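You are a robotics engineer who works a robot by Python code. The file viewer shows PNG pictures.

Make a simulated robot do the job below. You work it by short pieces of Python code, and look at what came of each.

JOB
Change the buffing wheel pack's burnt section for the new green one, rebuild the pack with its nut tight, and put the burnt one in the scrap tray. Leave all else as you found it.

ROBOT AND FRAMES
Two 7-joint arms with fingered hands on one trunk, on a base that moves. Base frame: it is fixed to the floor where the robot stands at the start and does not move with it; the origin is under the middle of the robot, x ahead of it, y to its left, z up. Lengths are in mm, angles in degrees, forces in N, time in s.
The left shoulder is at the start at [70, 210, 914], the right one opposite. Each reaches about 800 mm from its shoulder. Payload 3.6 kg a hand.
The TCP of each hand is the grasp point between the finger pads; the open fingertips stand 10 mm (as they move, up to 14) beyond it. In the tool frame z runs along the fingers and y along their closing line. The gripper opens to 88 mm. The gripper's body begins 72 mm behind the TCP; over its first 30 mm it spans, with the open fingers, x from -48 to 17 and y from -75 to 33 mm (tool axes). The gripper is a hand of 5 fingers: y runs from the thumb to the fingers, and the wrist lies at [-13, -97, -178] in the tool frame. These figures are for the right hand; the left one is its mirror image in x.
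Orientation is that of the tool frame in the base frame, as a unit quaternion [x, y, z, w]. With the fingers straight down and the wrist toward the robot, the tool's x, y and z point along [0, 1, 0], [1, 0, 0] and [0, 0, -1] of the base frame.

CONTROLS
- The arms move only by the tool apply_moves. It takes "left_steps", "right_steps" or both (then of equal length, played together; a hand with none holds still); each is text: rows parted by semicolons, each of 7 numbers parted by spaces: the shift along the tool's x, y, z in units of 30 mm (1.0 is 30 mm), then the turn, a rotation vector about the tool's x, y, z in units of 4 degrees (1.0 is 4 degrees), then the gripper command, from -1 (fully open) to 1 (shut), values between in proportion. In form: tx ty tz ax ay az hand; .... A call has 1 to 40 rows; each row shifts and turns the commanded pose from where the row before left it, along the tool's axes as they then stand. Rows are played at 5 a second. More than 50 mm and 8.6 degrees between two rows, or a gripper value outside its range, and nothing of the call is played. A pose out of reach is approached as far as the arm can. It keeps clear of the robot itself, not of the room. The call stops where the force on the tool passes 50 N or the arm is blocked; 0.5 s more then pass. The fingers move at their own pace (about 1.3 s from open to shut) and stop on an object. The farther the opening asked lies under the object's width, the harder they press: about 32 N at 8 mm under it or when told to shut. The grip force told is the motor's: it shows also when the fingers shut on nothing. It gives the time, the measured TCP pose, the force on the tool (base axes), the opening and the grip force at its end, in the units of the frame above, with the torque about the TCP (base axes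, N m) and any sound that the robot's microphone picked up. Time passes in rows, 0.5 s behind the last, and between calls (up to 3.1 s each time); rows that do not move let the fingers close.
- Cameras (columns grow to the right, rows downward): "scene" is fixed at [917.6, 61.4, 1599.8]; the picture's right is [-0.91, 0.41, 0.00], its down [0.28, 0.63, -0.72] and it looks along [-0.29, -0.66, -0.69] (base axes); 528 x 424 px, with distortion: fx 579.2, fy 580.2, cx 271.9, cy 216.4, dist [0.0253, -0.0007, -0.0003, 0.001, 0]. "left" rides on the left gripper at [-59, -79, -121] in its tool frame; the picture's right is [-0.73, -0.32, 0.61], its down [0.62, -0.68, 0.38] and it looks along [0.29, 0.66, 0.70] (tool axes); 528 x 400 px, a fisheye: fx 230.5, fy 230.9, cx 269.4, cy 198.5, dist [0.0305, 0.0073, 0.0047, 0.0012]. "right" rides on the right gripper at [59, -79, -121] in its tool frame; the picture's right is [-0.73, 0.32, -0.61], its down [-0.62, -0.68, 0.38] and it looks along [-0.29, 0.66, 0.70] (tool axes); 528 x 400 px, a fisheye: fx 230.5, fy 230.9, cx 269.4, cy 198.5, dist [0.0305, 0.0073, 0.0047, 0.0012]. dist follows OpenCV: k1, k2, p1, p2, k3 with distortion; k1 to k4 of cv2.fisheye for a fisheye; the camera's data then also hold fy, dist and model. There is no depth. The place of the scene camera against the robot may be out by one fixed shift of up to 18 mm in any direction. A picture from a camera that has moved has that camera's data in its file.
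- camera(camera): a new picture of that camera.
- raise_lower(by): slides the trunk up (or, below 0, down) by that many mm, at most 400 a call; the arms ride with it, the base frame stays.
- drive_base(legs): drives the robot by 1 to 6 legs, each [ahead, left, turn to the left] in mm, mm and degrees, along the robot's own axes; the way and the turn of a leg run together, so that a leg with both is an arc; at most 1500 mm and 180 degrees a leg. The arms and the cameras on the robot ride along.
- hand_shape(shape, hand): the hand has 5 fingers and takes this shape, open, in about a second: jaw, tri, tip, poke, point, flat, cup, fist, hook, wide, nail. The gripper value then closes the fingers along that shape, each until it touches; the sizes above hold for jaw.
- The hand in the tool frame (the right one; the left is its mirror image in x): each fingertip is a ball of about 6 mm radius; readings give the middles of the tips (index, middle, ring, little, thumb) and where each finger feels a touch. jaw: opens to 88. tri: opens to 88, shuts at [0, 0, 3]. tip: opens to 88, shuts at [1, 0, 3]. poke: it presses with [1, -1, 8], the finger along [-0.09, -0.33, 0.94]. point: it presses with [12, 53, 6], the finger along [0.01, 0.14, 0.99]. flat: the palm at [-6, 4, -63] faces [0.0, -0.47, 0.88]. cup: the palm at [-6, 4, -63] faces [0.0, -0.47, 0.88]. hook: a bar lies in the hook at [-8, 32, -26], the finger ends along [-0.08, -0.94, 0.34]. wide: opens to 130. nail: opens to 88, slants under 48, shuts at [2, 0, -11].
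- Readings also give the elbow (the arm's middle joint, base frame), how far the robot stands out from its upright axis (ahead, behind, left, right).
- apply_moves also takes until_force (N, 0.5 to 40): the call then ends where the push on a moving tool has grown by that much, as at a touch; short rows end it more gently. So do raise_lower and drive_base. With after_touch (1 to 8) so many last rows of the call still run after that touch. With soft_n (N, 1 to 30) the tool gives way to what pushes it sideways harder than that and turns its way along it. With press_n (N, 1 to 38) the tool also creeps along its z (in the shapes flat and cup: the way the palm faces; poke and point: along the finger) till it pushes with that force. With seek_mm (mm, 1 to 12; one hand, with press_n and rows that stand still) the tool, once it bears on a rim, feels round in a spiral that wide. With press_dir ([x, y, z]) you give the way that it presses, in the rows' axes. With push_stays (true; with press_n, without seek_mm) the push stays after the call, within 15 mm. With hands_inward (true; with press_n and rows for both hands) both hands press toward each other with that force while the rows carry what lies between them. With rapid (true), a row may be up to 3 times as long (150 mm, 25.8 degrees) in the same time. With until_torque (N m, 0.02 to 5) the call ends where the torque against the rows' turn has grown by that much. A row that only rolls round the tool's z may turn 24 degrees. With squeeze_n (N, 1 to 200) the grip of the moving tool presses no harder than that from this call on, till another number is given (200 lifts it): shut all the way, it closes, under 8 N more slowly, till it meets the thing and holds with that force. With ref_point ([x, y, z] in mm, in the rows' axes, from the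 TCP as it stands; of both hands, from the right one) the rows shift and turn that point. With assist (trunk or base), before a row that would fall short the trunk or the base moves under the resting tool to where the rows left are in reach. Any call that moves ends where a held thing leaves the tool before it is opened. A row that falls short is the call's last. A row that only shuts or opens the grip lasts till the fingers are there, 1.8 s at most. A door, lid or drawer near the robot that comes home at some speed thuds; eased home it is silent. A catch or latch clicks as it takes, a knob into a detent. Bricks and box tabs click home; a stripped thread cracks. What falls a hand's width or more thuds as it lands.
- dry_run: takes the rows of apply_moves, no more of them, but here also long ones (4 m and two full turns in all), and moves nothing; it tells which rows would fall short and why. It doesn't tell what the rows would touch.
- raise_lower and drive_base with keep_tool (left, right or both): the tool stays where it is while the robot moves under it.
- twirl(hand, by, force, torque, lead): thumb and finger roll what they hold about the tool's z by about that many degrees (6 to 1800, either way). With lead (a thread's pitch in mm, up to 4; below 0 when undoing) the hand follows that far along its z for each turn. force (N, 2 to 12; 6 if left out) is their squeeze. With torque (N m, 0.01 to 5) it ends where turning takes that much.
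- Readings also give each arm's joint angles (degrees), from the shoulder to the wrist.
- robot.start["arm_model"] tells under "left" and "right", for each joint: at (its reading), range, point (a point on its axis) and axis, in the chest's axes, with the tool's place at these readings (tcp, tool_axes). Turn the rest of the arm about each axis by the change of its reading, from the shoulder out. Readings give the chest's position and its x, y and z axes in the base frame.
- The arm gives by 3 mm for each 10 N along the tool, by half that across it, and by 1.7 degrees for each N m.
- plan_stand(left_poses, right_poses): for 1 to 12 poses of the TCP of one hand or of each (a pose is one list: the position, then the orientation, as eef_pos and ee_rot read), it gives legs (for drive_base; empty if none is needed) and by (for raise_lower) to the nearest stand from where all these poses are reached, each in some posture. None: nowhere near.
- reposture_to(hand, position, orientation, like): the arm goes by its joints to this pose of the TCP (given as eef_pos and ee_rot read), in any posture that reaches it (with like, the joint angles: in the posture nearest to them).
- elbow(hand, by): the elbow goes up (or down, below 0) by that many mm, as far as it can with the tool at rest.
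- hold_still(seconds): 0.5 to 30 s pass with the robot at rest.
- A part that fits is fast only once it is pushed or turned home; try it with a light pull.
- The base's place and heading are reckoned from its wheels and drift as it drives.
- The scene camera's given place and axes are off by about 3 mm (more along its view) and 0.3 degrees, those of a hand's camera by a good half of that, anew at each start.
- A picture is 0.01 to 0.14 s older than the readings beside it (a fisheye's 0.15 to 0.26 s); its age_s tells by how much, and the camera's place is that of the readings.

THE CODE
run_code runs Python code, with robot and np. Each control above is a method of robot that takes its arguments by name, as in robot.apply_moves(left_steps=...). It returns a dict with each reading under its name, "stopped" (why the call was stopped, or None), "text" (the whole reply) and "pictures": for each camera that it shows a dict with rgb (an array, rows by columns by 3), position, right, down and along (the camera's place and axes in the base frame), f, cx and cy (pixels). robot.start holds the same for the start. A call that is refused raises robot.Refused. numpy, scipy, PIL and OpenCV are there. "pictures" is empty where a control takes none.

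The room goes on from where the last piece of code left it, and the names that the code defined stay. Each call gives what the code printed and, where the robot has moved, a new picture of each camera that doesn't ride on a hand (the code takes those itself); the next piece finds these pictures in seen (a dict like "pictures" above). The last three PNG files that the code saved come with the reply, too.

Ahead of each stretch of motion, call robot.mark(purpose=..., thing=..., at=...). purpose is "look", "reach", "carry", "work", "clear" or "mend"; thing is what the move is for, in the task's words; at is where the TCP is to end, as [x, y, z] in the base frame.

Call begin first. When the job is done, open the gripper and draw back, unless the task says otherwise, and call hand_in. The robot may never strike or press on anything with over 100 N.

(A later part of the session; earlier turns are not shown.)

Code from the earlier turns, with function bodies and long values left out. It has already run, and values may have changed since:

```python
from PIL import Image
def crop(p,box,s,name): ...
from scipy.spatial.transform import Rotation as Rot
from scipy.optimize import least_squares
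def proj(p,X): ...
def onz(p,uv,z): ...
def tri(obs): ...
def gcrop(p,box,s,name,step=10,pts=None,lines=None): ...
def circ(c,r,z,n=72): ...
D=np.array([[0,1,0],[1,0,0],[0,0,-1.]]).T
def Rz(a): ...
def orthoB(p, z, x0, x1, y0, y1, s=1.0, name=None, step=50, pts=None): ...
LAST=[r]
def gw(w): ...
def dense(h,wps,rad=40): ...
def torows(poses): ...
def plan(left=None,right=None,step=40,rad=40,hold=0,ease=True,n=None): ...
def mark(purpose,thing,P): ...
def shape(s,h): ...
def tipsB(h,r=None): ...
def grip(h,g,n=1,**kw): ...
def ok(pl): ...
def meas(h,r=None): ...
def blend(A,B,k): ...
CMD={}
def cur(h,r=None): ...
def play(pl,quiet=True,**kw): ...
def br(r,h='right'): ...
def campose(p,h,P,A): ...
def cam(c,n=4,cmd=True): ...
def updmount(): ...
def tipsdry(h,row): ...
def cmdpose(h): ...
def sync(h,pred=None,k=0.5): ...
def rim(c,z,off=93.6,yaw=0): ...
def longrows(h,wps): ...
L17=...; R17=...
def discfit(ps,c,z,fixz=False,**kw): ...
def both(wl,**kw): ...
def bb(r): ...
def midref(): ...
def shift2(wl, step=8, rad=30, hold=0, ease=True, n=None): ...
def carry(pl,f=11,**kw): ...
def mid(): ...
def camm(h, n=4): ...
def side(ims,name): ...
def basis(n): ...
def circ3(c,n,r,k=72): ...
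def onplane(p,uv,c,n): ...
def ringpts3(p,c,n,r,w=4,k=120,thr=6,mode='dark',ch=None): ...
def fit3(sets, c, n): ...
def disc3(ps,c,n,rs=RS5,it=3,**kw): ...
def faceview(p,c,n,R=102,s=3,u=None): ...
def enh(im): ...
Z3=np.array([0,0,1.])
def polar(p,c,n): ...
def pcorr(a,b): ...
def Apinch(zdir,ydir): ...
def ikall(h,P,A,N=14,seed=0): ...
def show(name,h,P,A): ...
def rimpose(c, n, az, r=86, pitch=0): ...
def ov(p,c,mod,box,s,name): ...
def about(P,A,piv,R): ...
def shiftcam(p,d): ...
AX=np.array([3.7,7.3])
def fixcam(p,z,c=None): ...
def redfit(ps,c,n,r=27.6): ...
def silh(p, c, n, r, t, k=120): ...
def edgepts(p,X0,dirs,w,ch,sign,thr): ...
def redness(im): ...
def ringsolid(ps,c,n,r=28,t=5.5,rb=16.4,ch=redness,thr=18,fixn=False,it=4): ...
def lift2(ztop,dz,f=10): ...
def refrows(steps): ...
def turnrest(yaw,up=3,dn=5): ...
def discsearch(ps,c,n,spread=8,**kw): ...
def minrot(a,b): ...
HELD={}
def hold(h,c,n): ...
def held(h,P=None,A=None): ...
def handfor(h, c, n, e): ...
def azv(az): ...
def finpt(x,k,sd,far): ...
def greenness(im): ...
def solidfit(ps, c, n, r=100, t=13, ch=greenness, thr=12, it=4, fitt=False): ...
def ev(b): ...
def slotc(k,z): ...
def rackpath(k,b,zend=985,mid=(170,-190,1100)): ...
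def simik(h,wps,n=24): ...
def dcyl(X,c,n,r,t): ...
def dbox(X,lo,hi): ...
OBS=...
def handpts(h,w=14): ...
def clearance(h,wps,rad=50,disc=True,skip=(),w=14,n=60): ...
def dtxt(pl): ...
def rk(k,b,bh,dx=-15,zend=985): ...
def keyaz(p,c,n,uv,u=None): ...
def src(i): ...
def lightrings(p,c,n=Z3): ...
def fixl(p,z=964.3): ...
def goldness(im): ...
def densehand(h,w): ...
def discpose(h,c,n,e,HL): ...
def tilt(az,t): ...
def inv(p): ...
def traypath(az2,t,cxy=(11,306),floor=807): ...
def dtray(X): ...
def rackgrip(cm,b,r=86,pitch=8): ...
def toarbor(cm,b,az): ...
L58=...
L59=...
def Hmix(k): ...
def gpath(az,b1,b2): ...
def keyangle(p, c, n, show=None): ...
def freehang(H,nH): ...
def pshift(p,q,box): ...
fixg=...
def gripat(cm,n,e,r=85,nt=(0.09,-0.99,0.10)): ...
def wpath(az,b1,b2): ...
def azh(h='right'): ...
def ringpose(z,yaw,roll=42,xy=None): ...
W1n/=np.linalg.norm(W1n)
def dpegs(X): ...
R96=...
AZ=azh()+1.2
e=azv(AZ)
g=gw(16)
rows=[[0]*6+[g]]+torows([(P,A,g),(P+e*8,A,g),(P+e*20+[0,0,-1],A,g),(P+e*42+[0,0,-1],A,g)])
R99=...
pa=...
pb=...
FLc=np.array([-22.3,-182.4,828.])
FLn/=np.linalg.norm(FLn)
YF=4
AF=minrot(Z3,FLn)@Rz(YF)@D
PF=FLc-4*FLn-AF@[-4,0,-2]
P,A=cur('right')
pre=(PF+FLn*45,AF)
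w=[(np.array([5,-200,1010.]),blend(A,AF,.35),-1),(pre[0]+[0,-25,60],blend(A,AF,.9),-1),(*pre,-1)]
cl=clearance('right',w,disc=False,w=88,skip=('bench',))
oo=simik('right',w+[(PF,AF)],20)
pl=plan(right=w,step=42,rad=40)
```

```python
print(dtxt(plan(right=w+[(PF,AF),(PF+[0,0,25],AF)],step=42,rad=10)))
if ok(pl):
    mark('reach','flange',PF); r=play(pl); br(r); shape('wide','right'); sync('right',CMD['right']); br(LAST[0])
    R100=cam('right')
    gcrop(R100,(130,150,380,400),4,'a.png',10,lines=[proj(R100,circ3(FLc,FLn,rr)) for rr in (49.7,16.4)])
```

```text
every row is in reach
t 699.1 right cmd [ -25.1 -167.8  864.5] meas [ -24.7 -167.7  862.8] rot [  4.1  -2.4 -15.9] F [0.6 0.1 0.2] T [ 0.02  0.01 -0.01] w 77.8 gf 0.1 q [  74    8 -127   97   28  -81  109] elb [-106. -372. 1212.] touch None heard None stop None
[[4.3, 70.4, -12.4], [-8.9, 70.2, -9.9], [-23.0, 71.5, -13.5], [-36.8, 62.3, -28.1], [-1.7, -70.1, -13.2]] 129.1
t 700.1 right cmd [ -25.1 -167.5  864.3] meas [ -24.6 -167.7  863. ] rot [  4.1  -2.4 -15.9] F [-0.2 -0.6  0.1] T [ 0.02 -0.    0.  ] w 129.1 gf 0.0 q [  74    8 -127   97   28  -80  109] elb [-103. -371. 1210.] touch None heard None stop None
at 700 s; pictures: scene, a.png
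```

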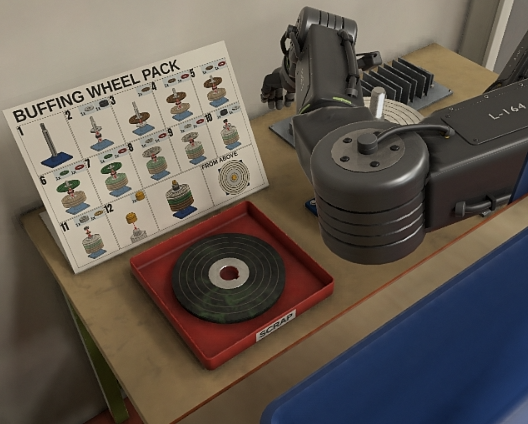

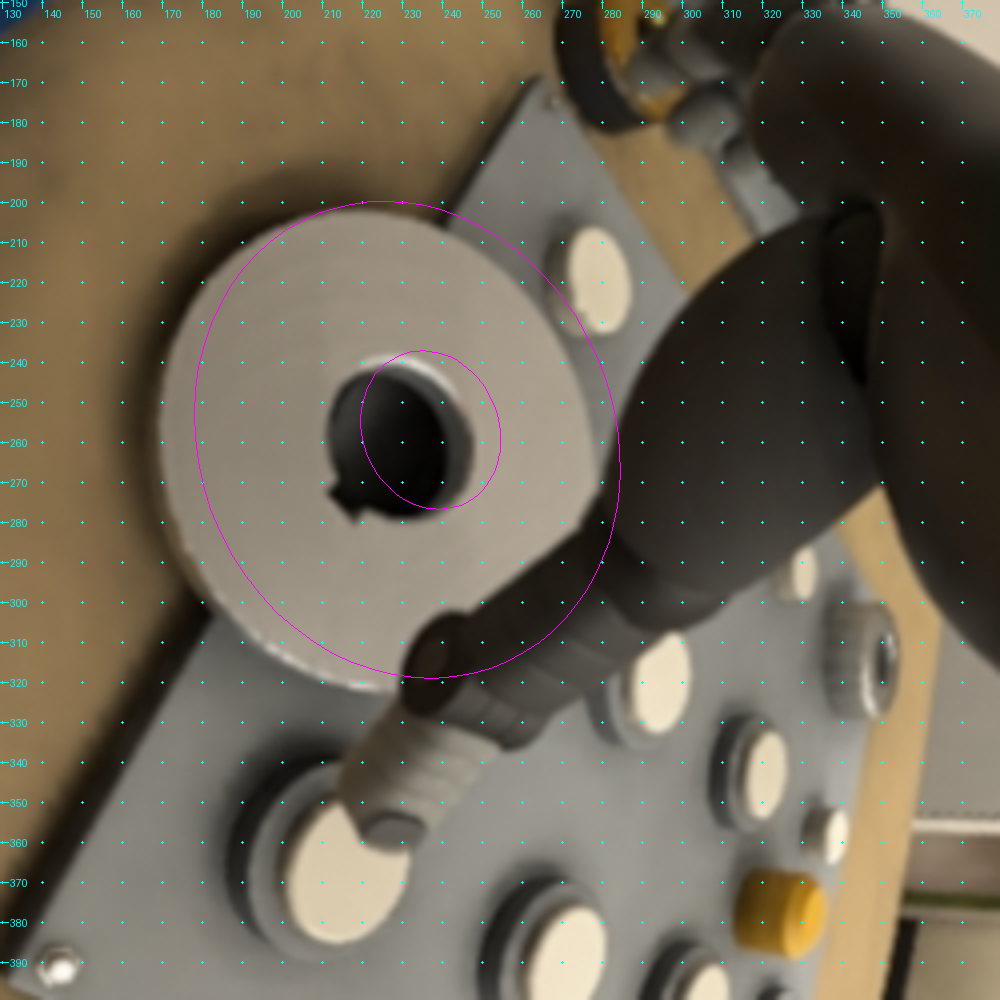

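```python
pc=np.array([(160,430),(172,340),(215,270),(290,222),(365,210),(440,228),(510,280),(565,355),(592,440),(175,520),(215,600),(290,665),(370,690)])/4+[130,150]-.5
print(fit3([(R100,49.7,pc)],FLc,FLn)); print(fit3([(R100,49.7,pc),(R99,49.7,pa)],FLc,FLn))
for uv in ((598,278),(346,870),(660,682)): print(onz(R100,np.array(uv)/4+[130,150]-.5,817).round(1))
print(tri([(R100,np.array((598,278))/4+[130,150]-.5),(R99,np.array((418,132))/7+[320,20]-.5)]))
print(tri([(R100,np.array((538,76))/4+[130,150]-.5),(R99,np.array((18,88))/7+[320,20]-.5)]))
print(meas('right')[0],cur('right')[0],Rot.from_matrix(meas('right')[1]@cur('right')[1].T).as_rotvec(degrees=True))
```

```text
(array([ -27.88, -179.09,  825.2 ]), array([-0.04,  0.27,  0.96]), np.float64(0.24677164952021258), 13)
(array([ -26.37, -181.03,  821.22]), array([-0.1 ,  0.21,  0.97]), np.float64(0.5442571244774044), 31)
[  61.7 -216.6  817. ]
[-104.2 -221.8  817. ]
[ -19.1 -304.   817. ]
(array([  65.5, -219.9,  813.7]), [[0.0, 0.3], [-0.3, -0.0]])
(array([ 111.5, -172.2,  802.5]), [[0.0, -0.0], [0.0, -0.0]])
[ -24.57 -167.68  863.  ] [ -25.14 -167.55  864.32] [-0.05 -0.14 -0.18]
at 700 s; pictures: none, as the robot has not moved
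```

```python
FLc=np.array([-26.8,-180,825.6]); FLn=np.array([-0.045,0.27,0.96]); FLn/=np.linalg.norm(FLn)
AF=minrot(Z3,FLn)@Rz(YF)@D; PF=FLc-4.2*FLn-AF@[-4,0,-1]
gW=lambda w_:1-2*w_/130.
pl=plan(right=[(PF+FLn*20,AF,gW(120)),(PF,AF,gW(116))],step=9,rad=8)
if ok(pl):
    r=play(pl,until_force=3); br(r); print(r['right_fingertips'])
    R101=cam('right'); gcrop(R101,(150,150,400,400),4,'a.png',0,lines=[proj(R101,circ3(FLc,FLn,rr)) for rr in (49.7,16.4)],pts=proj(R101,tipsB('right')))
```

```text
t 704.8 right cmd [ -26.9 -177.6  819.8] meas [ -26.6 -177.5  820.9] rot [  4.   -1.5 -16. ] F [-0.2 -0.3  0.4] T [-0.02  0.03 -0.02] w 118.4 gf 0.1 q [  68    8 -129   90   24  -76  109] elb [-116. -370. 1184.] touch None heard None stop None
[[5.1, 63.0, -6.4], [-8.8, 64.3, -4.8], [-22.8, 65.2, -7.6], [-37.1, 61.4, -26.2], [0.2, -64.3, -7.0]]
at 705 s; pictures: scene, a.png
```

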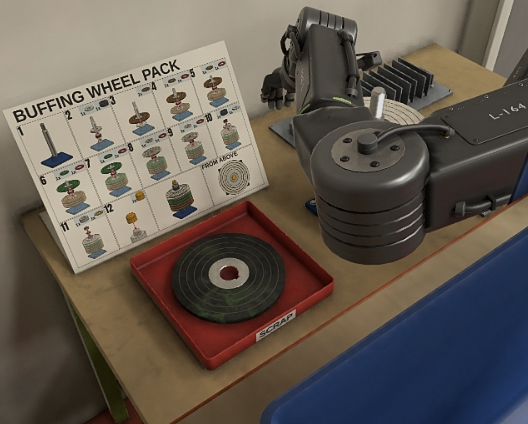

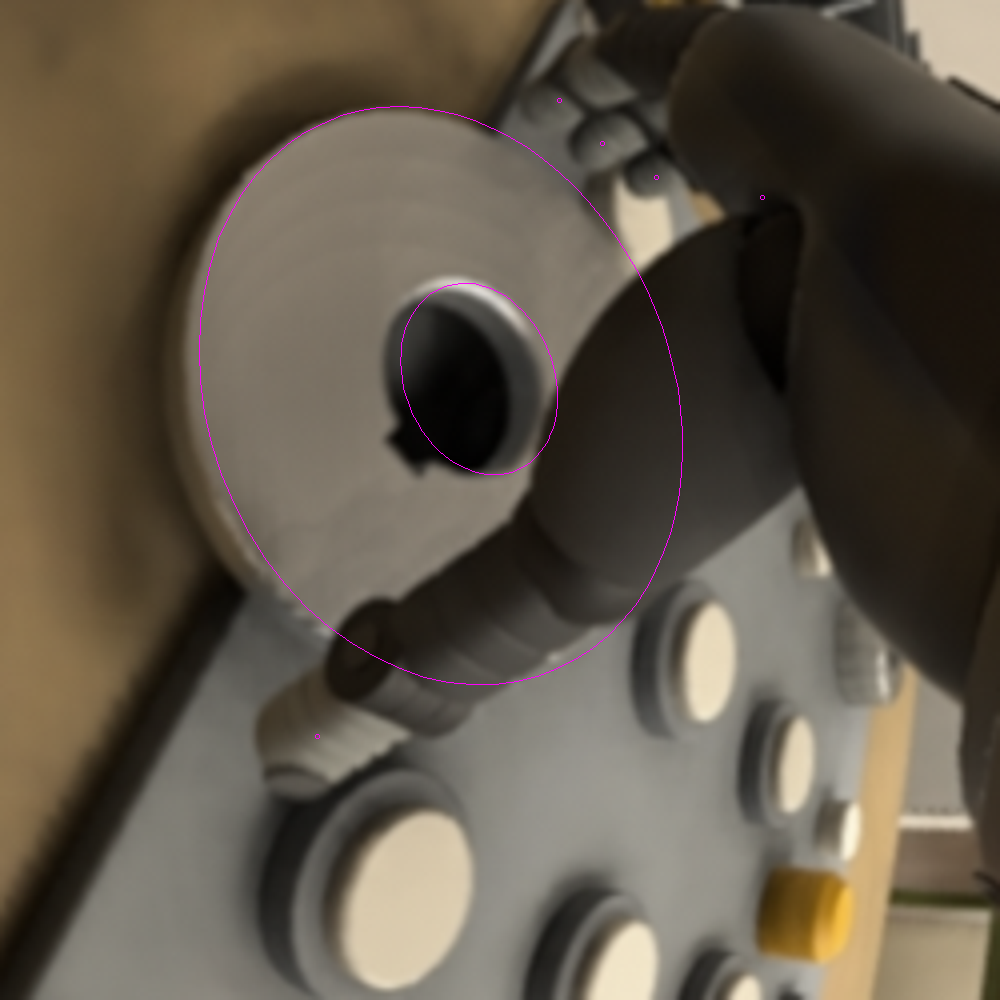

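```python
r=grip('right',gW(80),squeeze_n=15); br(r); print(r['right_fingertips'])
P,A=cur('right'); mark('carry','flange',[*AX,1020])
r=play(plan(right=[(P+[0,-2,24],A)],step=5,hold=1)); br(r); print(r['right_fingertips'])
R102=cam('right'); gcrop(R102,(150,150,400,400),4,'a.png',10,lines=[proj(R102,circ3(FLc+[0,-2,24],FLn,rr)) for rr in (49.7,16.4)])
```

```text
t 708.4 right cmd [ -26.9 -177.5  819.6] meas [ -27.4 -176.9  822. ] rot [  4.1  -1.6 -15.9] F [-0.2  0.3  1.8] T [ 0.05 -0.01  0.04] w 92.3 gf 14.9 q [  68    8 -129   90   24  -76  109] elb [-116. -370. 1184.] touch [[5.0, 46.2, 1.3], [-8.3, 46.9, 1.5], [-21.7, 43.6, -0.2], None, [0.2, -51.7, -4.9]] heard None stop None
[[4.5, 49.8, 2.2], [-9.9, 50.8, 2.7], [-23.5, 47.8, -0.6], [-36.2, 42.1, -13.2], [1.3, -55.8, -1.6]]
t 710.6 right cmd [ -26.8 -179.5  843.6] meas [ -26.5 -180.7  844.5] rot [  4.   -1.5 -16.1] F [ 0.9  0.9 -1.7] T [ 0.    0.   -0.03] w 92.3 gf 15.0 q [  72    9 -128   95   26  -78  109] elb [-110. -375. 1200.] touch [[5.1, 45.8, 2.6], [-9.1, 47.2, 3.3], [-20.6, 43.8, 0.3], None, [0.5, -51.7, -3.2]] heard None stop None
[[4.5, 49.8, 2.2], [-8.0, 49.9, 3.6], [-23.5, 47.8, -0.6], [-36.2, 42.1, -13.2], [0.4, -56.0, -0.6]]
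at 711 s; pictures: scene, a.png
```

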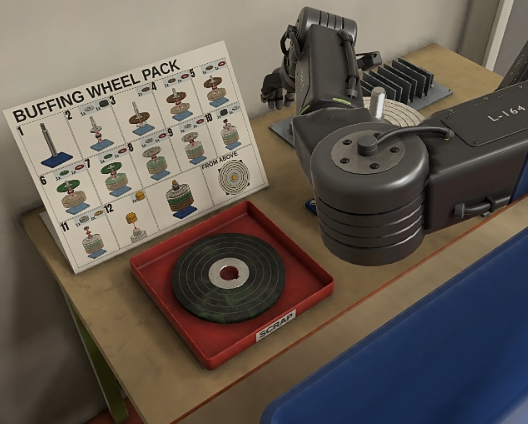

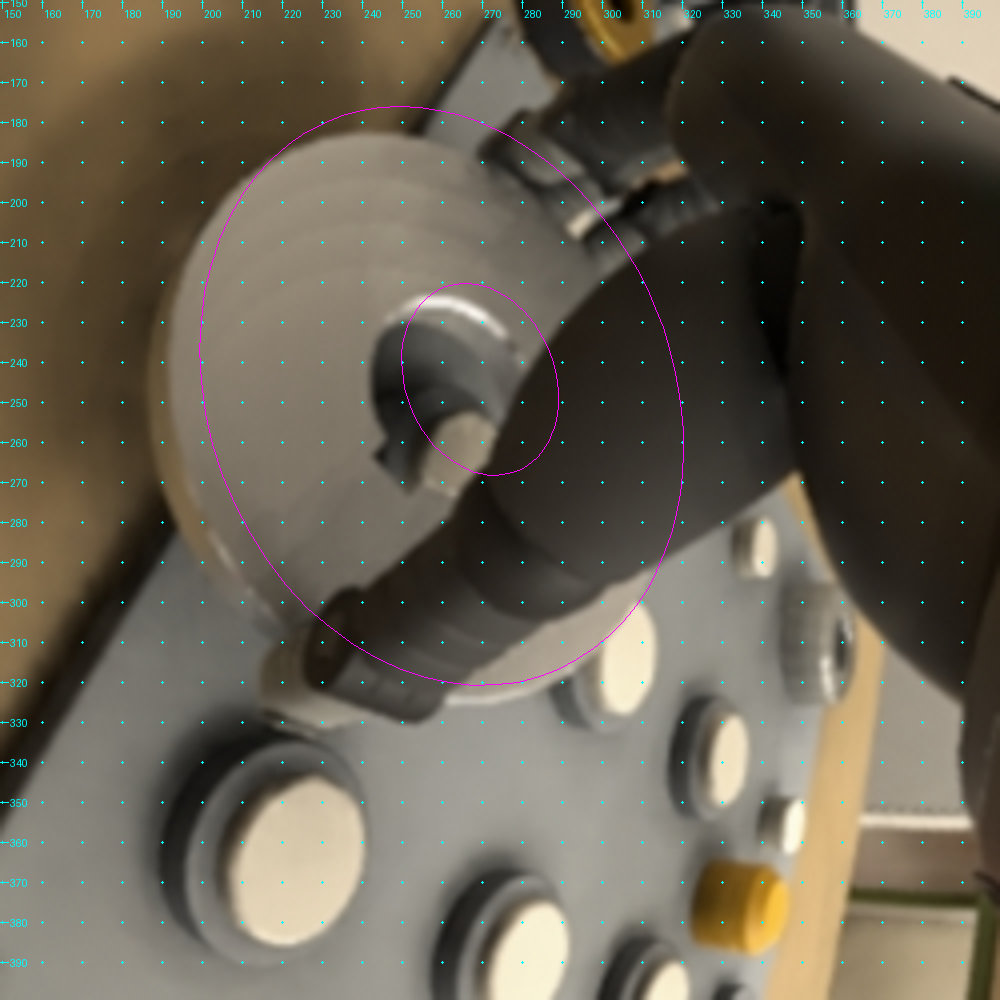

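```python
pd_=np.array([(168,380),(178,280),(215,205),(280,152),(365,132),(450,143),(180,470),(215,545),(268,610),(450,703),(520,695),(578,665)])/4+[150,150]-.5
c,n,e,k=fit3([(R102,49.7,pd_)],FLc+[0,-2,24],FLn); print(c,n,e); P,A=cur('right'); print(A.T@(c-P),A.T@n)
Image.fromarray(faceview(R102,c,n,R=55,s=6)).save('b.png')
RING=(A.T@(c-P)+[-1.0,0.8,0],A.T@n)
def flpose(z,yaw,xy=None):
    A=Rz(yaw)@D; A=minrot(A@RING[1],Z3)@A; return np.array([*(AX if xy is None else xy),z])-A@RING[0],A
YFL=YF+10; Pt,At=flpose(1102,YFL)
w=[(P+[0,-20,80],blend(A,At,.6)),(np.array([-10,-190,1075.]),At),(Pt+[0,-70,14],At),(Pt+[0,0,10],At),(Pt,At)]
HELD['right']=RING
def flclear(w,rad):
    f,L=dense('right',w,rad); m=[]
    for s_ in np.linspace(0,L,60):
        P,A,_=f(s_); X=np.vstack([circ3(P+A@RING[0]-dz*(A@RING[1]),A@RING[1],rr,36) for rr in (50,30) for dz in (0,10)]); m.append([OBS[k](X).min() for k in ('pack','arbor')])
    return np.min(m,0).round()
print(flclear(w,40),clearance('right',w,disc=False,w=100,rad=40,skip=('bench',)),dtxt(plan(right=w+[flpose(1024,YFL)],step=30)))
```

```text
[ -30.4  -181.42  845.97] [-0.01  0.33  0.95] 0.18743151400069635
[-2.22 -3.66 -1.92] [ 0.06  0.04 -1.  ]
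[52. 18.] {('hand', 'arbor'): (44, np.float64(1.0)), ('hand', 'pack'): (27, np.float64(0.0)), ('hand', 'pegs'): (23, np.float64(0.0))} every row is in reach
at 713 s; pictures: scene, b.png
```

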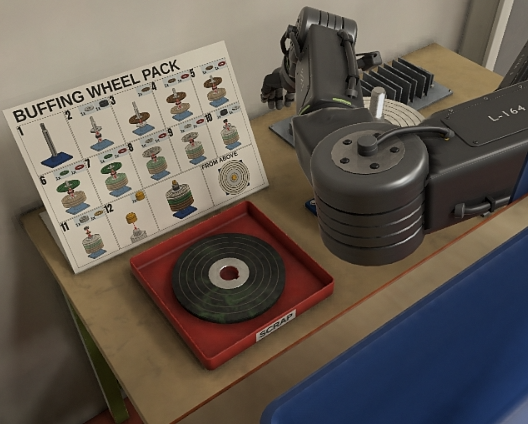

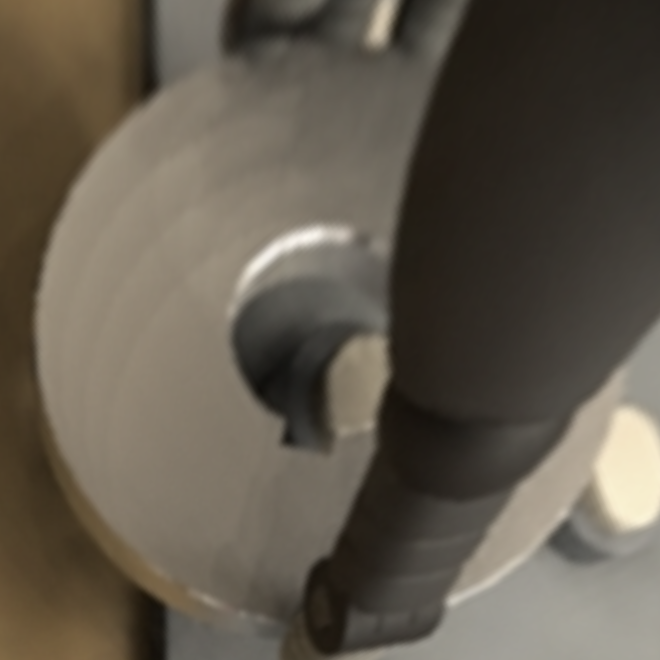

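```python
pl=plan(right=w,step=26,rad=40)
if ok(pl):
    r=play(pl); br(r); print(r['right_fingertips'])
    L103=cam('left'); R103=cam('right'); c,n=held('right')
    side([gcrop(L103,(340,0,528,170),4,'a.png',10,lines=[proj(L103,circ3(c,n,rr)) for rr in (49.7,16.4)]),gcrop(R103,(170,160,350,340),3.8,'a.png',10,lines=[proj(R103,circ3(c,n,rr)) for rr in (49.7,16.4)])],'a.png')
```

```text
t 719.5 right cmd [   5.8   11.3 1100.4] meas [   5.8   11.5 1099.9] rot [13.6 -2.1  3.3] F [-0.2 -0.7 -1.4] T [-0.01  0.    0.01] w 91.7 gf 14.5 q [ 101   -2 -107   96   58  -68   98] elb [ -95. -317. 1364.] touch [[5.2, 46.5, 2.2], [-8.9, 48.2, 2.4], [-21.0, 45.1, 0.4], None, [-2.0, -51.3, -2.6]] heard None stop None
[[5.0, 51.2, 2.2], [-9.4, 51.7, 2.9], [-23.3, 48.7, -0.4], [-36.2, 42.1, -13.2], [-0.5, -55.0, -1.1]]
at 720 s; pictures: scene, a.png
```

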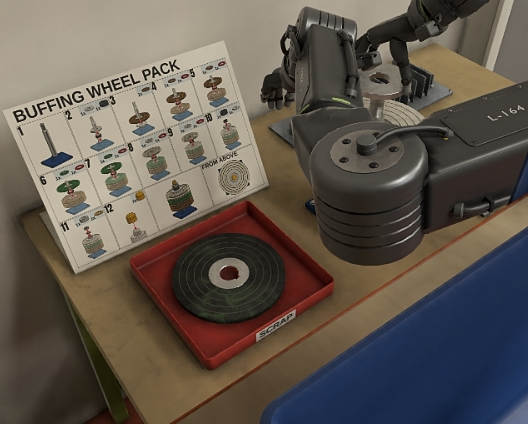

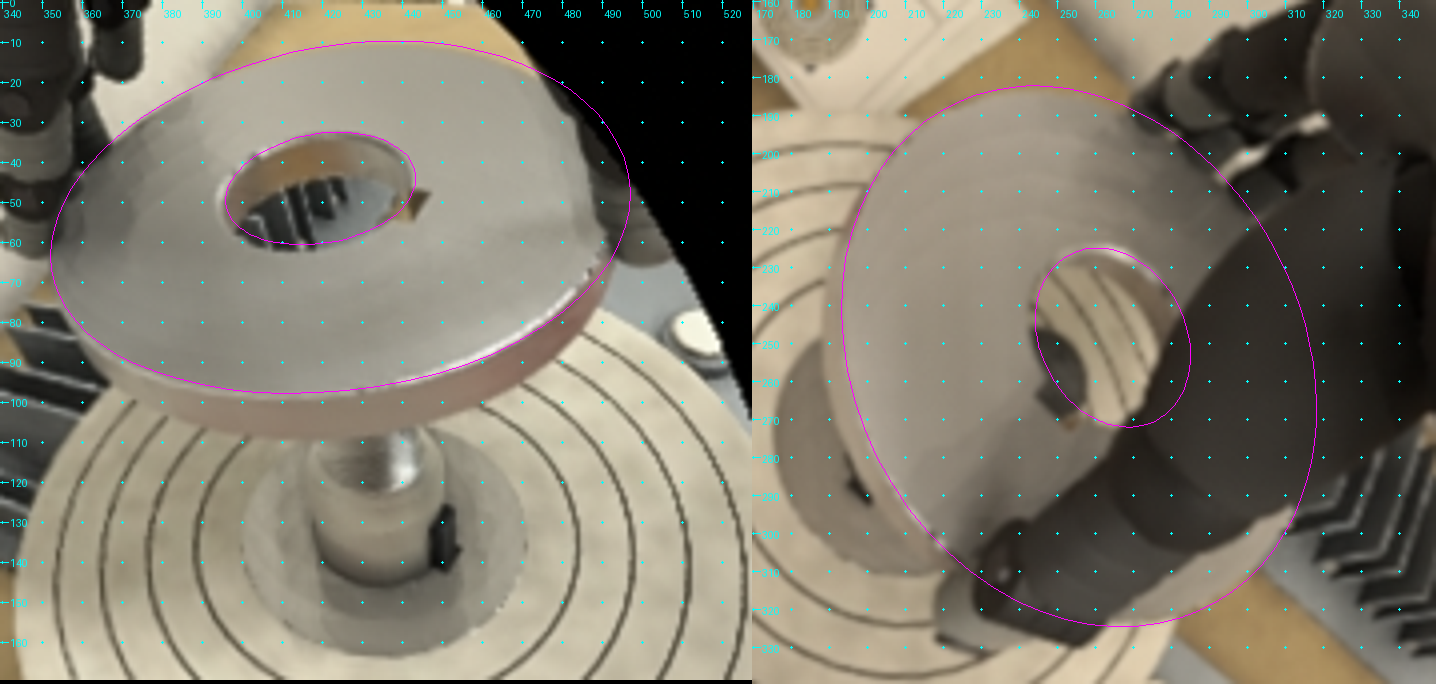

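```python
r=play(plan(right=[flpose(1039,YFL)],step=12),until_force=4); br(r)
L104=cam('left'); R104=cam('right'); c,n=held('right'); Lc=fixg(L104,1003.8)
side([gcrop(Lc,(350,50,510,200),4.6,'a.png',10,lines=[proj(Lc,circ3(c,n,rr)) for rr in (49.7,16.4)]),gcrop(R104,(170,160,350,340),3.8,'a.png',10,lines=[proj(R104,circ3(c,n,rr)) for rr in (49.7,16.4)])],'a.png')
side([Image.fromarray(faceview(p,c,n,R=55,s=6)) for p in (Lc,R104)],'b.png')
```

```text
t 722.6 right cmd [   6.4   11.8 1101.5] meas [   6.3   12.4 1101. ] rot [13.6 -2.1  3.3] F [-0.6  0.1  0.7] T [-0.01  0.01  0.04] w 81.3 gf 0.1 q [ 101   -1 -107   96   58  -68   98] elb [ -95. -317. 1364.] touch None heard None stop stopped in row 2 (right hand): the held thing left the tool; the commanded pose is now the measured one
  bias [ 1.  -1.4 -0.4] 0.18 369
at 723 s; pictures: scene, a.png, b.png
```

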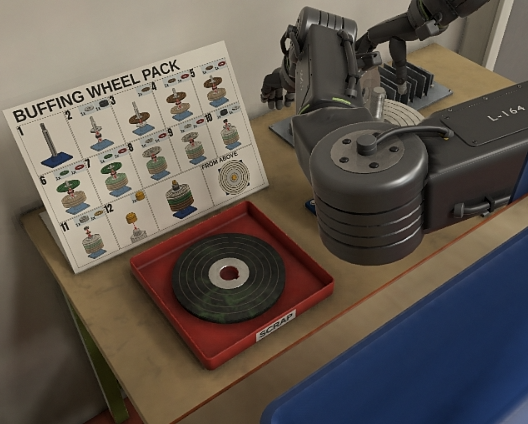

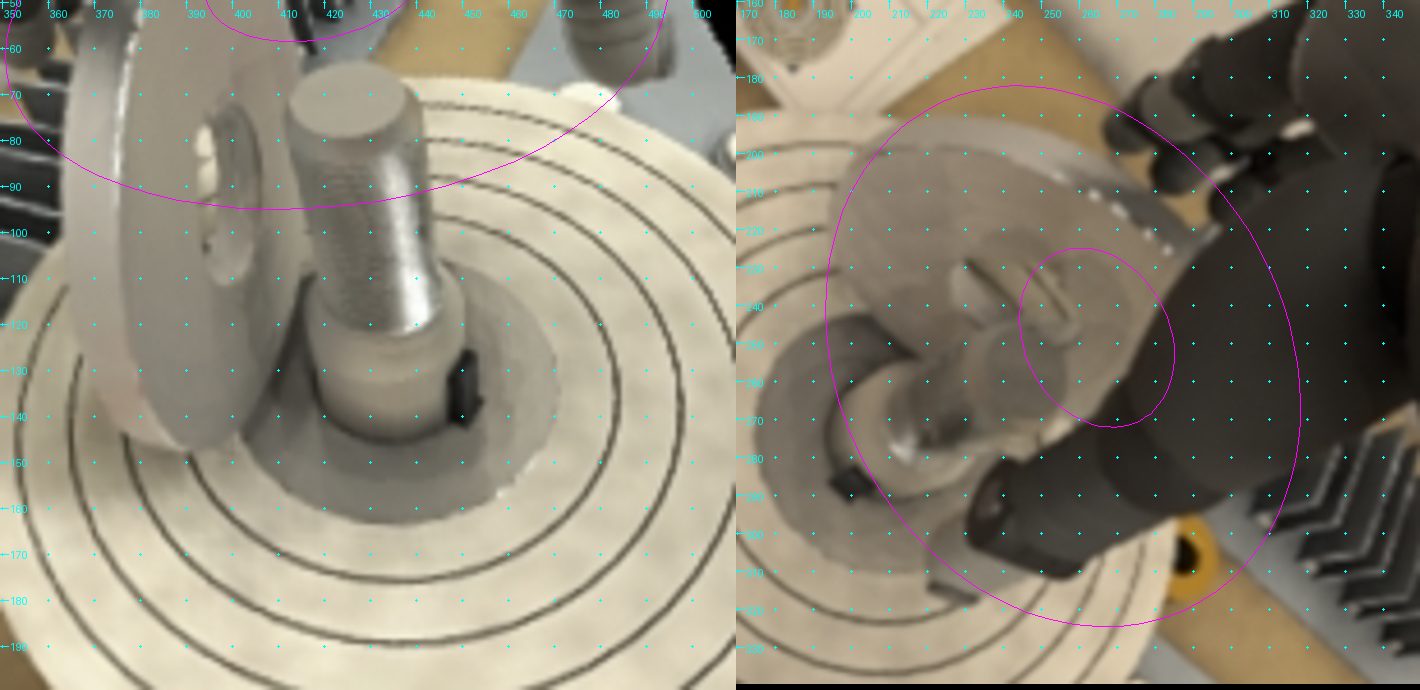

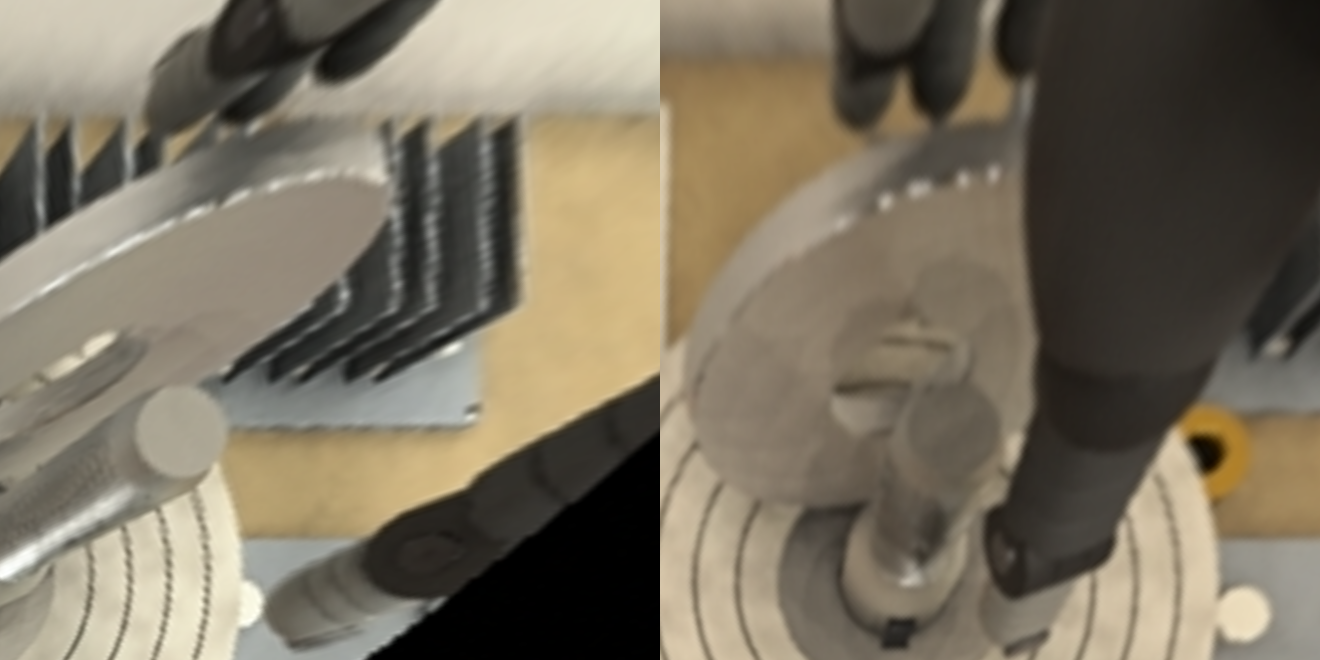

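```python
L105=cam('left',2); R105=cam('right',2); S105=cam('scene',2)
crop(L105,(228,0,528,300),3.3,'a.png'); crop(R105,(90,110,400,400),3.3,'b.png'); crop(S105,(300,20,460,170),6,'c.png')
print(LAST[0]['right_fingertips'],LAST[0]['text'][:600])
```

```text
[[4.4, 46.1, 3.9], [-8.4, 46.1, 3.7], [-22.3, 45.4, 0.2], [-35.6, 44.5, -14.5], [0.3, -46.1, 2.9]] time_s: 722.6
left_eef_pos: [592.2, -597.1, 1080.4]
left_ee_rot: [1.0, -0.02, -0.001, -0.001]
left_wrist_force: [-0.2, 0.2, 0.3]
left_torque: [-0.02, 0.03, 0.0]
left_grip_width: 81.8
left_grip_force: 0.0
left_shape: jaw
left_fingertips: [[-5.2, 50.1, 2.8], [9.9, 49.2, 3.9], [22.5, 49.6, 0.4], [36.3, 47.2, -15.6], [0.6, -50.0, 1.5]]
left_joint angles: [53.8, 78.0, -60.0, 118.3, 64.5, -54.8, 28.3]
left_elbow: [703.3, -225.7, 1271.4]
right_eef_pos: [436.6, -623.9, 1101.0]
right_ee_rot: [0.973, 0.227, 0.032, 0.011]
right_wrist_force: [0.0, 0.6, 0.7]
right_torque: [0.01, 0.01, 0.04]
right_grip_widt
at 725 s; pictures: a.png, b.png, c.png
```

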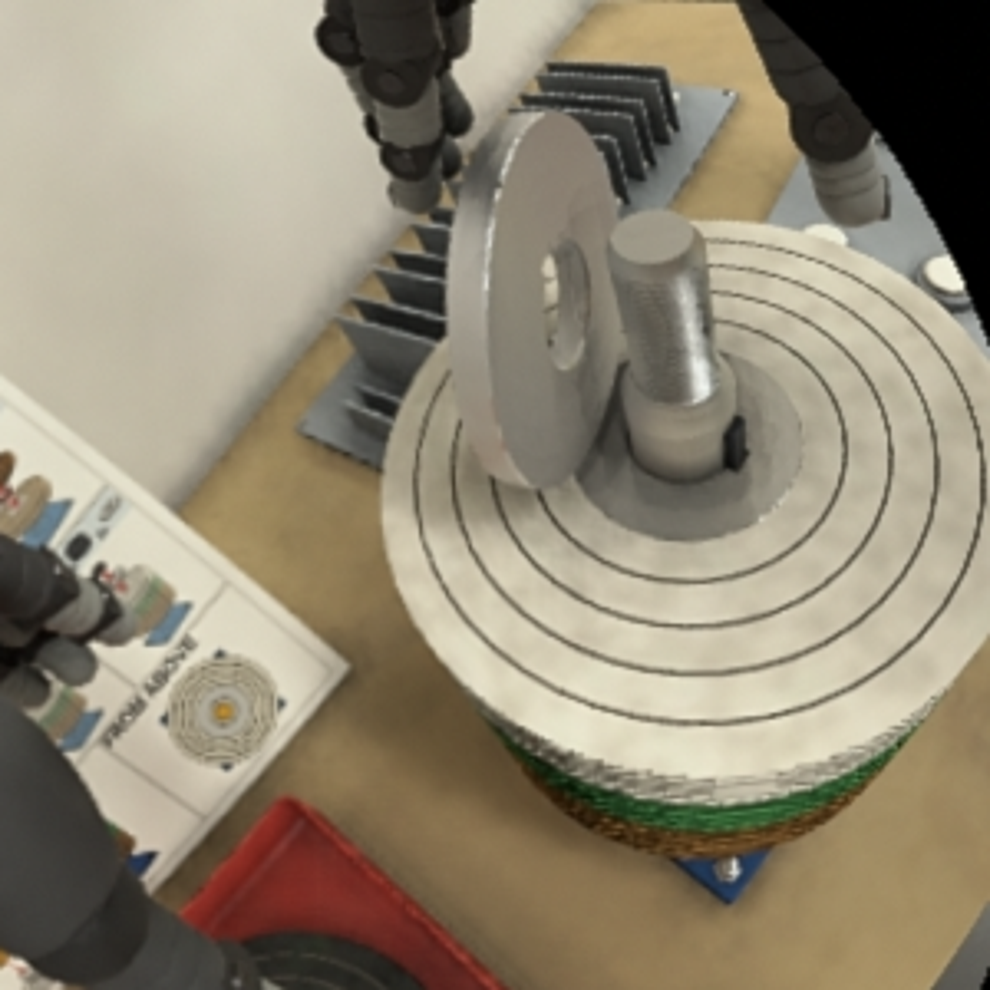

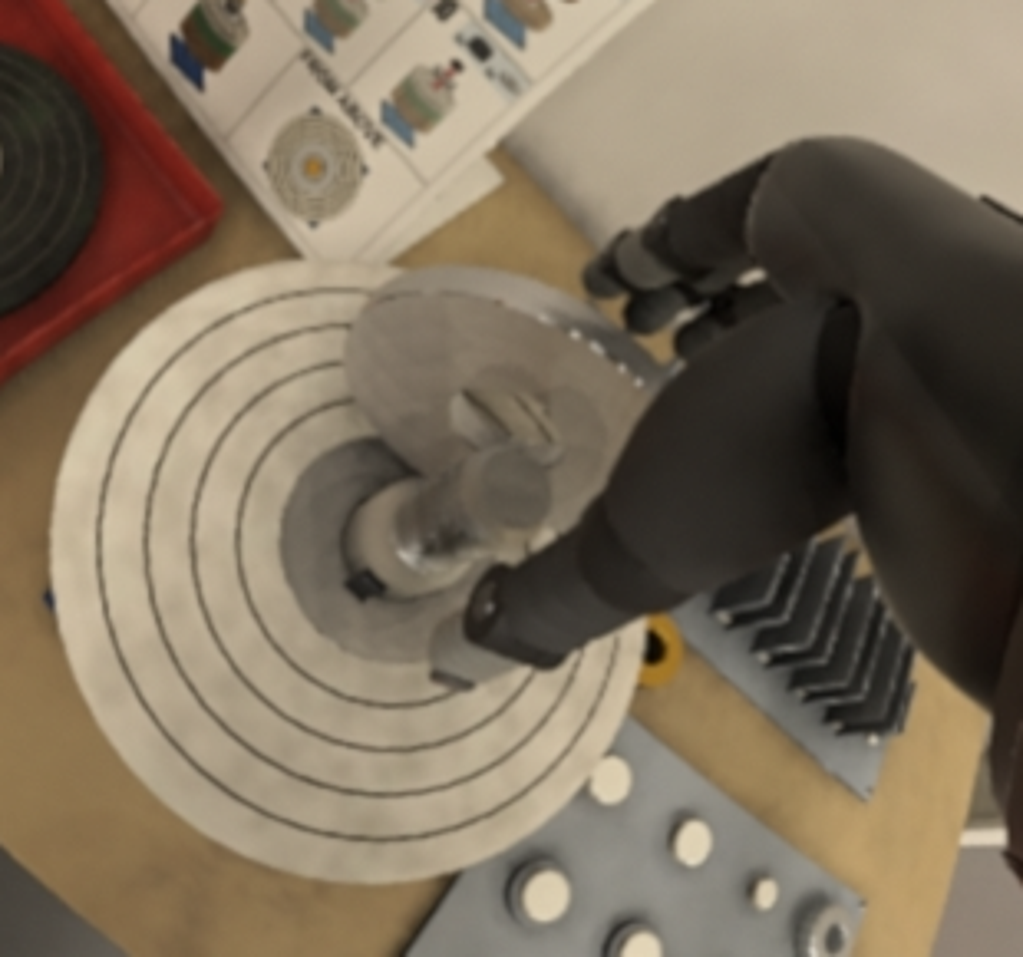

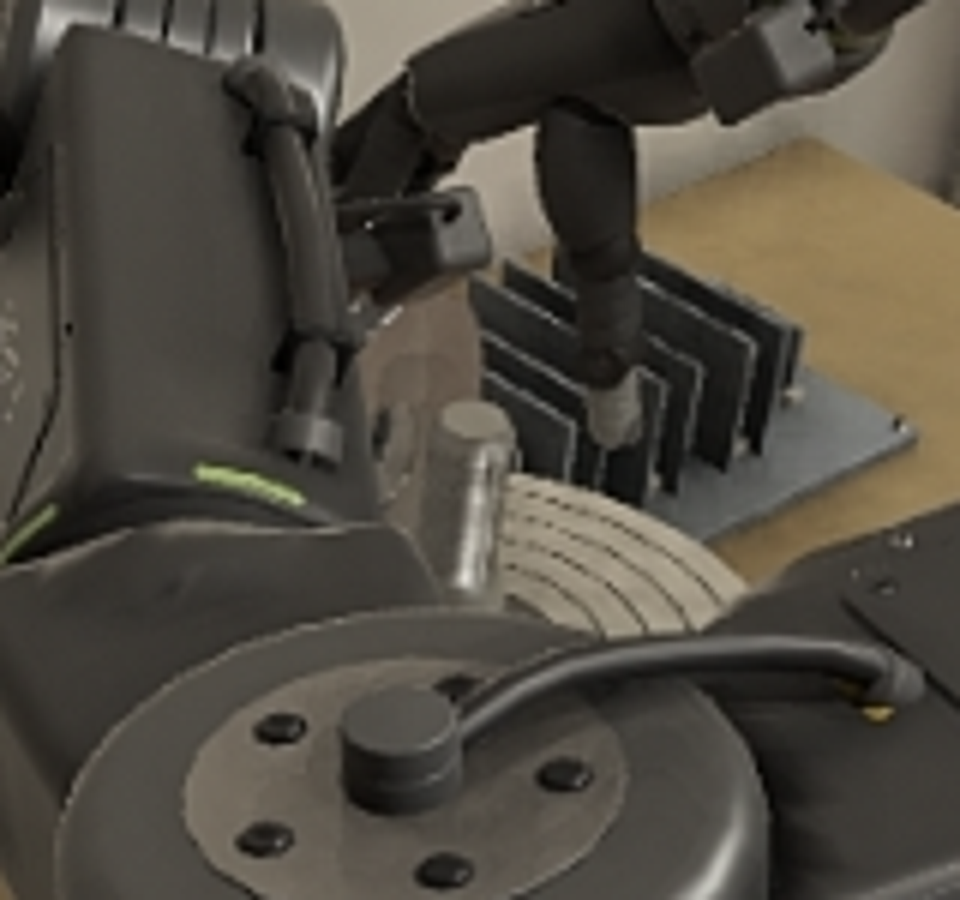

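```python
pL=np.array([(487,290),(490,220),(503,160),(522,125),(548,111),(580,130),(605,175),(617,215),(615,390),(595,440),(570,478),(545,487),(515,465),(497,410),(489,350)])/3.3+[228,0]-.5
pR=np.array([(345,360),(358,315),(400,295),(470,292),(540,315),(600,350),(645,385),(355,405),(385,445),(420,475)])/3.3+[90,110]-.5
Lc,Rc_=fixg(L105,1003.8),fixg(R105,1003.8)
def fitcirc3(obs,c,n,r):
    u,v,n=basis(n)
    def f(x):
        nn=n+x[3]*u/50+x[4]*v/50; X=circ3(x[:3],nn,r,720); out=[]
        for p,uv in obs:
            U=proj(p,X); d=np.linalg.norm(uv[:,None]-U[None],axis=2); i=d.argmin(1).clip(0,718); t=U[i+1]-U[i]; t/=np.linalg.norm(t,axis=1)[:,None]; w_=uv-U[i]; out.append(w_[:,0]*t[:,1]-w_[:,1]*t[:,0])
        return np.concatenate(out)
    s=least_squares(f,[*c,0,0],loss='soft_l1'); nn=n+s.x[3]*u/50+s.x[4]*v/50; return s.x[:3],nn/np.linalg.norm(nn),np.abs(s.fun).mean()
FSc,FSn,e=fitcirc3([(Lc,pL),(Rc_,pR)],np.array([32,10,1054.]),np.array([-1,0,0.]),49.6); print(FSc,FSn,e)
side([gcrop(p,b,4.3,'a.png',0,lines=[proj(p,circ3(FSc-dz*FSn,FSn,rr)) for rr,dz in ((50,0.4),(50,10),(16.4,0))]) for p,b in ((Lc,(340,20,480,170)),(Rc_,(170,170,320,320)))],'a.png')
side([Image.fromarray(faceview(p,FSc,FSn,R=32,s=10,u=Z3)) for p in (Lc,Rc_)],'b.png'); print(tipsB('right').round(1))
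```

```text
bias [ 1.1 -1.4 -0.5] 0.18 368
  bias [-0.2  1.3 -0.2] 0.17 334
[  29.09   13.57 1054.21] [-0.97 -0.23  0.02] 0.3685247468310607
[[  50.1   27.8 1099. ]
 [  53.1   15.4 1098.5]
 [  55.6    1.5 1101.2]
 [  57.6  -12.6 1115. ]
 [ -38.5    2.1 1096.5]]
at 725 s; pictures: a.png, b.png
```

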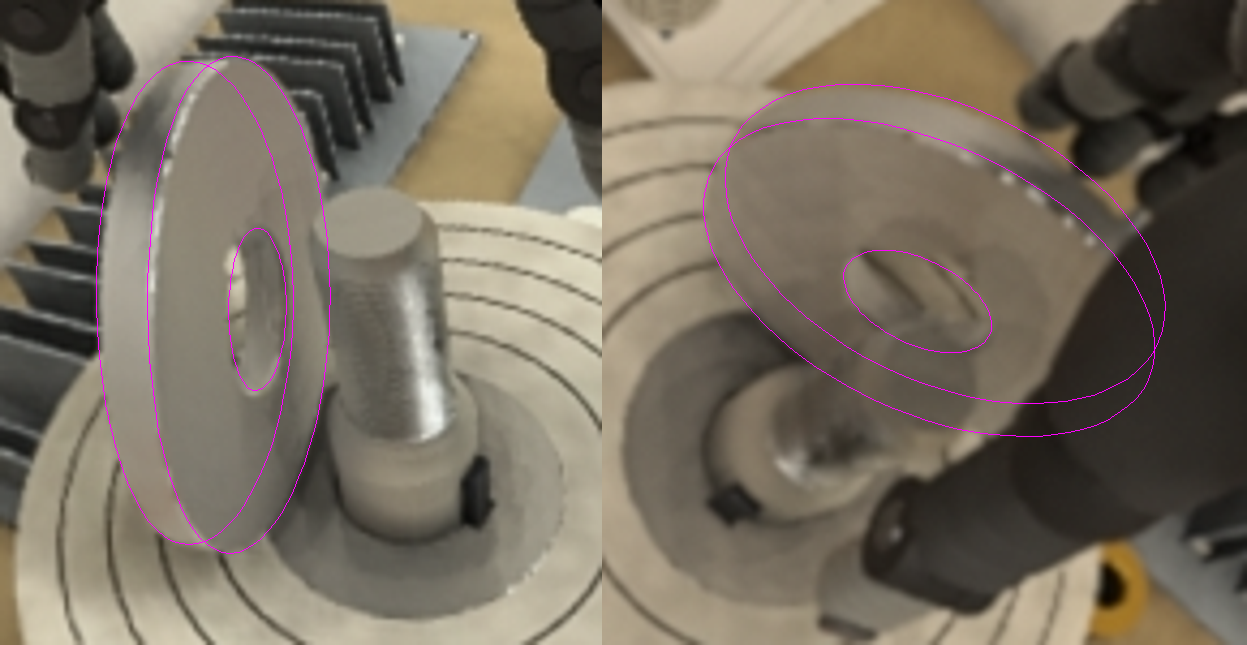

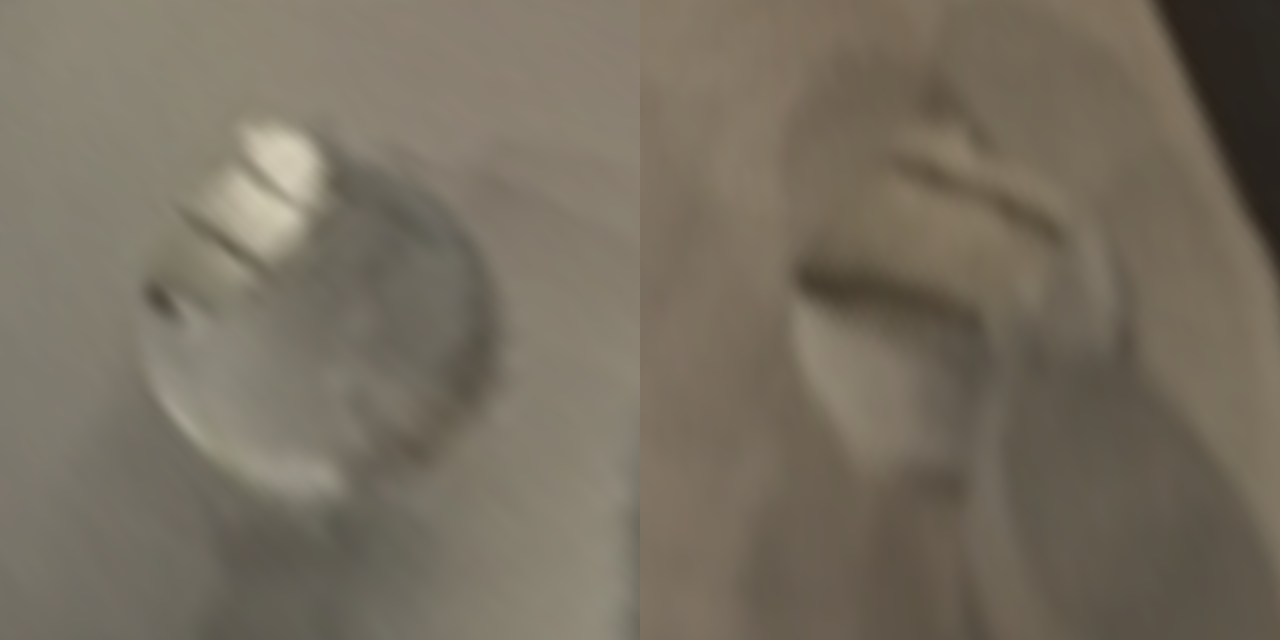

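```python
cmF=FSc-5*FSn; lat=np.cross(Z3,-FSn)   # to the left along the face
Pg,Ag=gripat(cmF+lat*4,FSn,Z3,37,(0.09,-0.995,0.05)); print(Pg,Rot.from_matrix(Ag@D.T).as_euler('ZYX',degrees=True))
OBS['flange']=lambda X:dcyl(X,cmF,FSn,50,10)
w=[(Pg+[-6,-1,9],blend(cur('right')[1],Ag,.7),gW(84)),(Pg,Ag,gW(40))]
pl=plan(right=w,step=6,rad=6); print(len(pl['right']))
if ok(pl):
    mark('mend','flange',Pg); r=play(pl,until_force=3); br(r); print(tipsB('right').round(1))
    L106=cam('left'); R106=cam('right')
    side([gcrop(p,b,4.3,'a.png',0,lines=[proj(p,circ3(FSc-dz*FSn,FSn,rr)) for rr,dz in ((50,0.4),(50,10))]) for p,b in ((fixg(L106,1003.8),(330,0,480,170)),(R106,(170,170,330,340)))],'a.png')
    print((tipsB('right')-cmF)@FSn)
```

```text
[  34.83   19.15 1094.04] [18.71  3.91  0.35]
11
t 730.1 right cmd [  34.7   19.2 1094. ] meas [  33.7   20.1 1093.9] rot [18.4  3.9  0.1] F [ 1.4  0.1 -0.5] T [-0.05 -0.03  0.  ] w 40.9 gf 0.0 q [ 91  -3 -98  83  59 -71  76] elb [ -91. -310. 1318.] touch None heard None stop None
[[  55.2   32.5 1088.7]
 [  61.    19.8 1088.7]
 [  66.     6.8 1092.4]
 [  73.4   -4.8 1101.3]
 [   7.8   11.5 1092.4]]
  bias [ 1.1 -1.5 -0.3] 0.18 370
[-24.17 -26.84 -28.61 -32.88  26.85]
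at 731 s; pictures: scene, a.png
```

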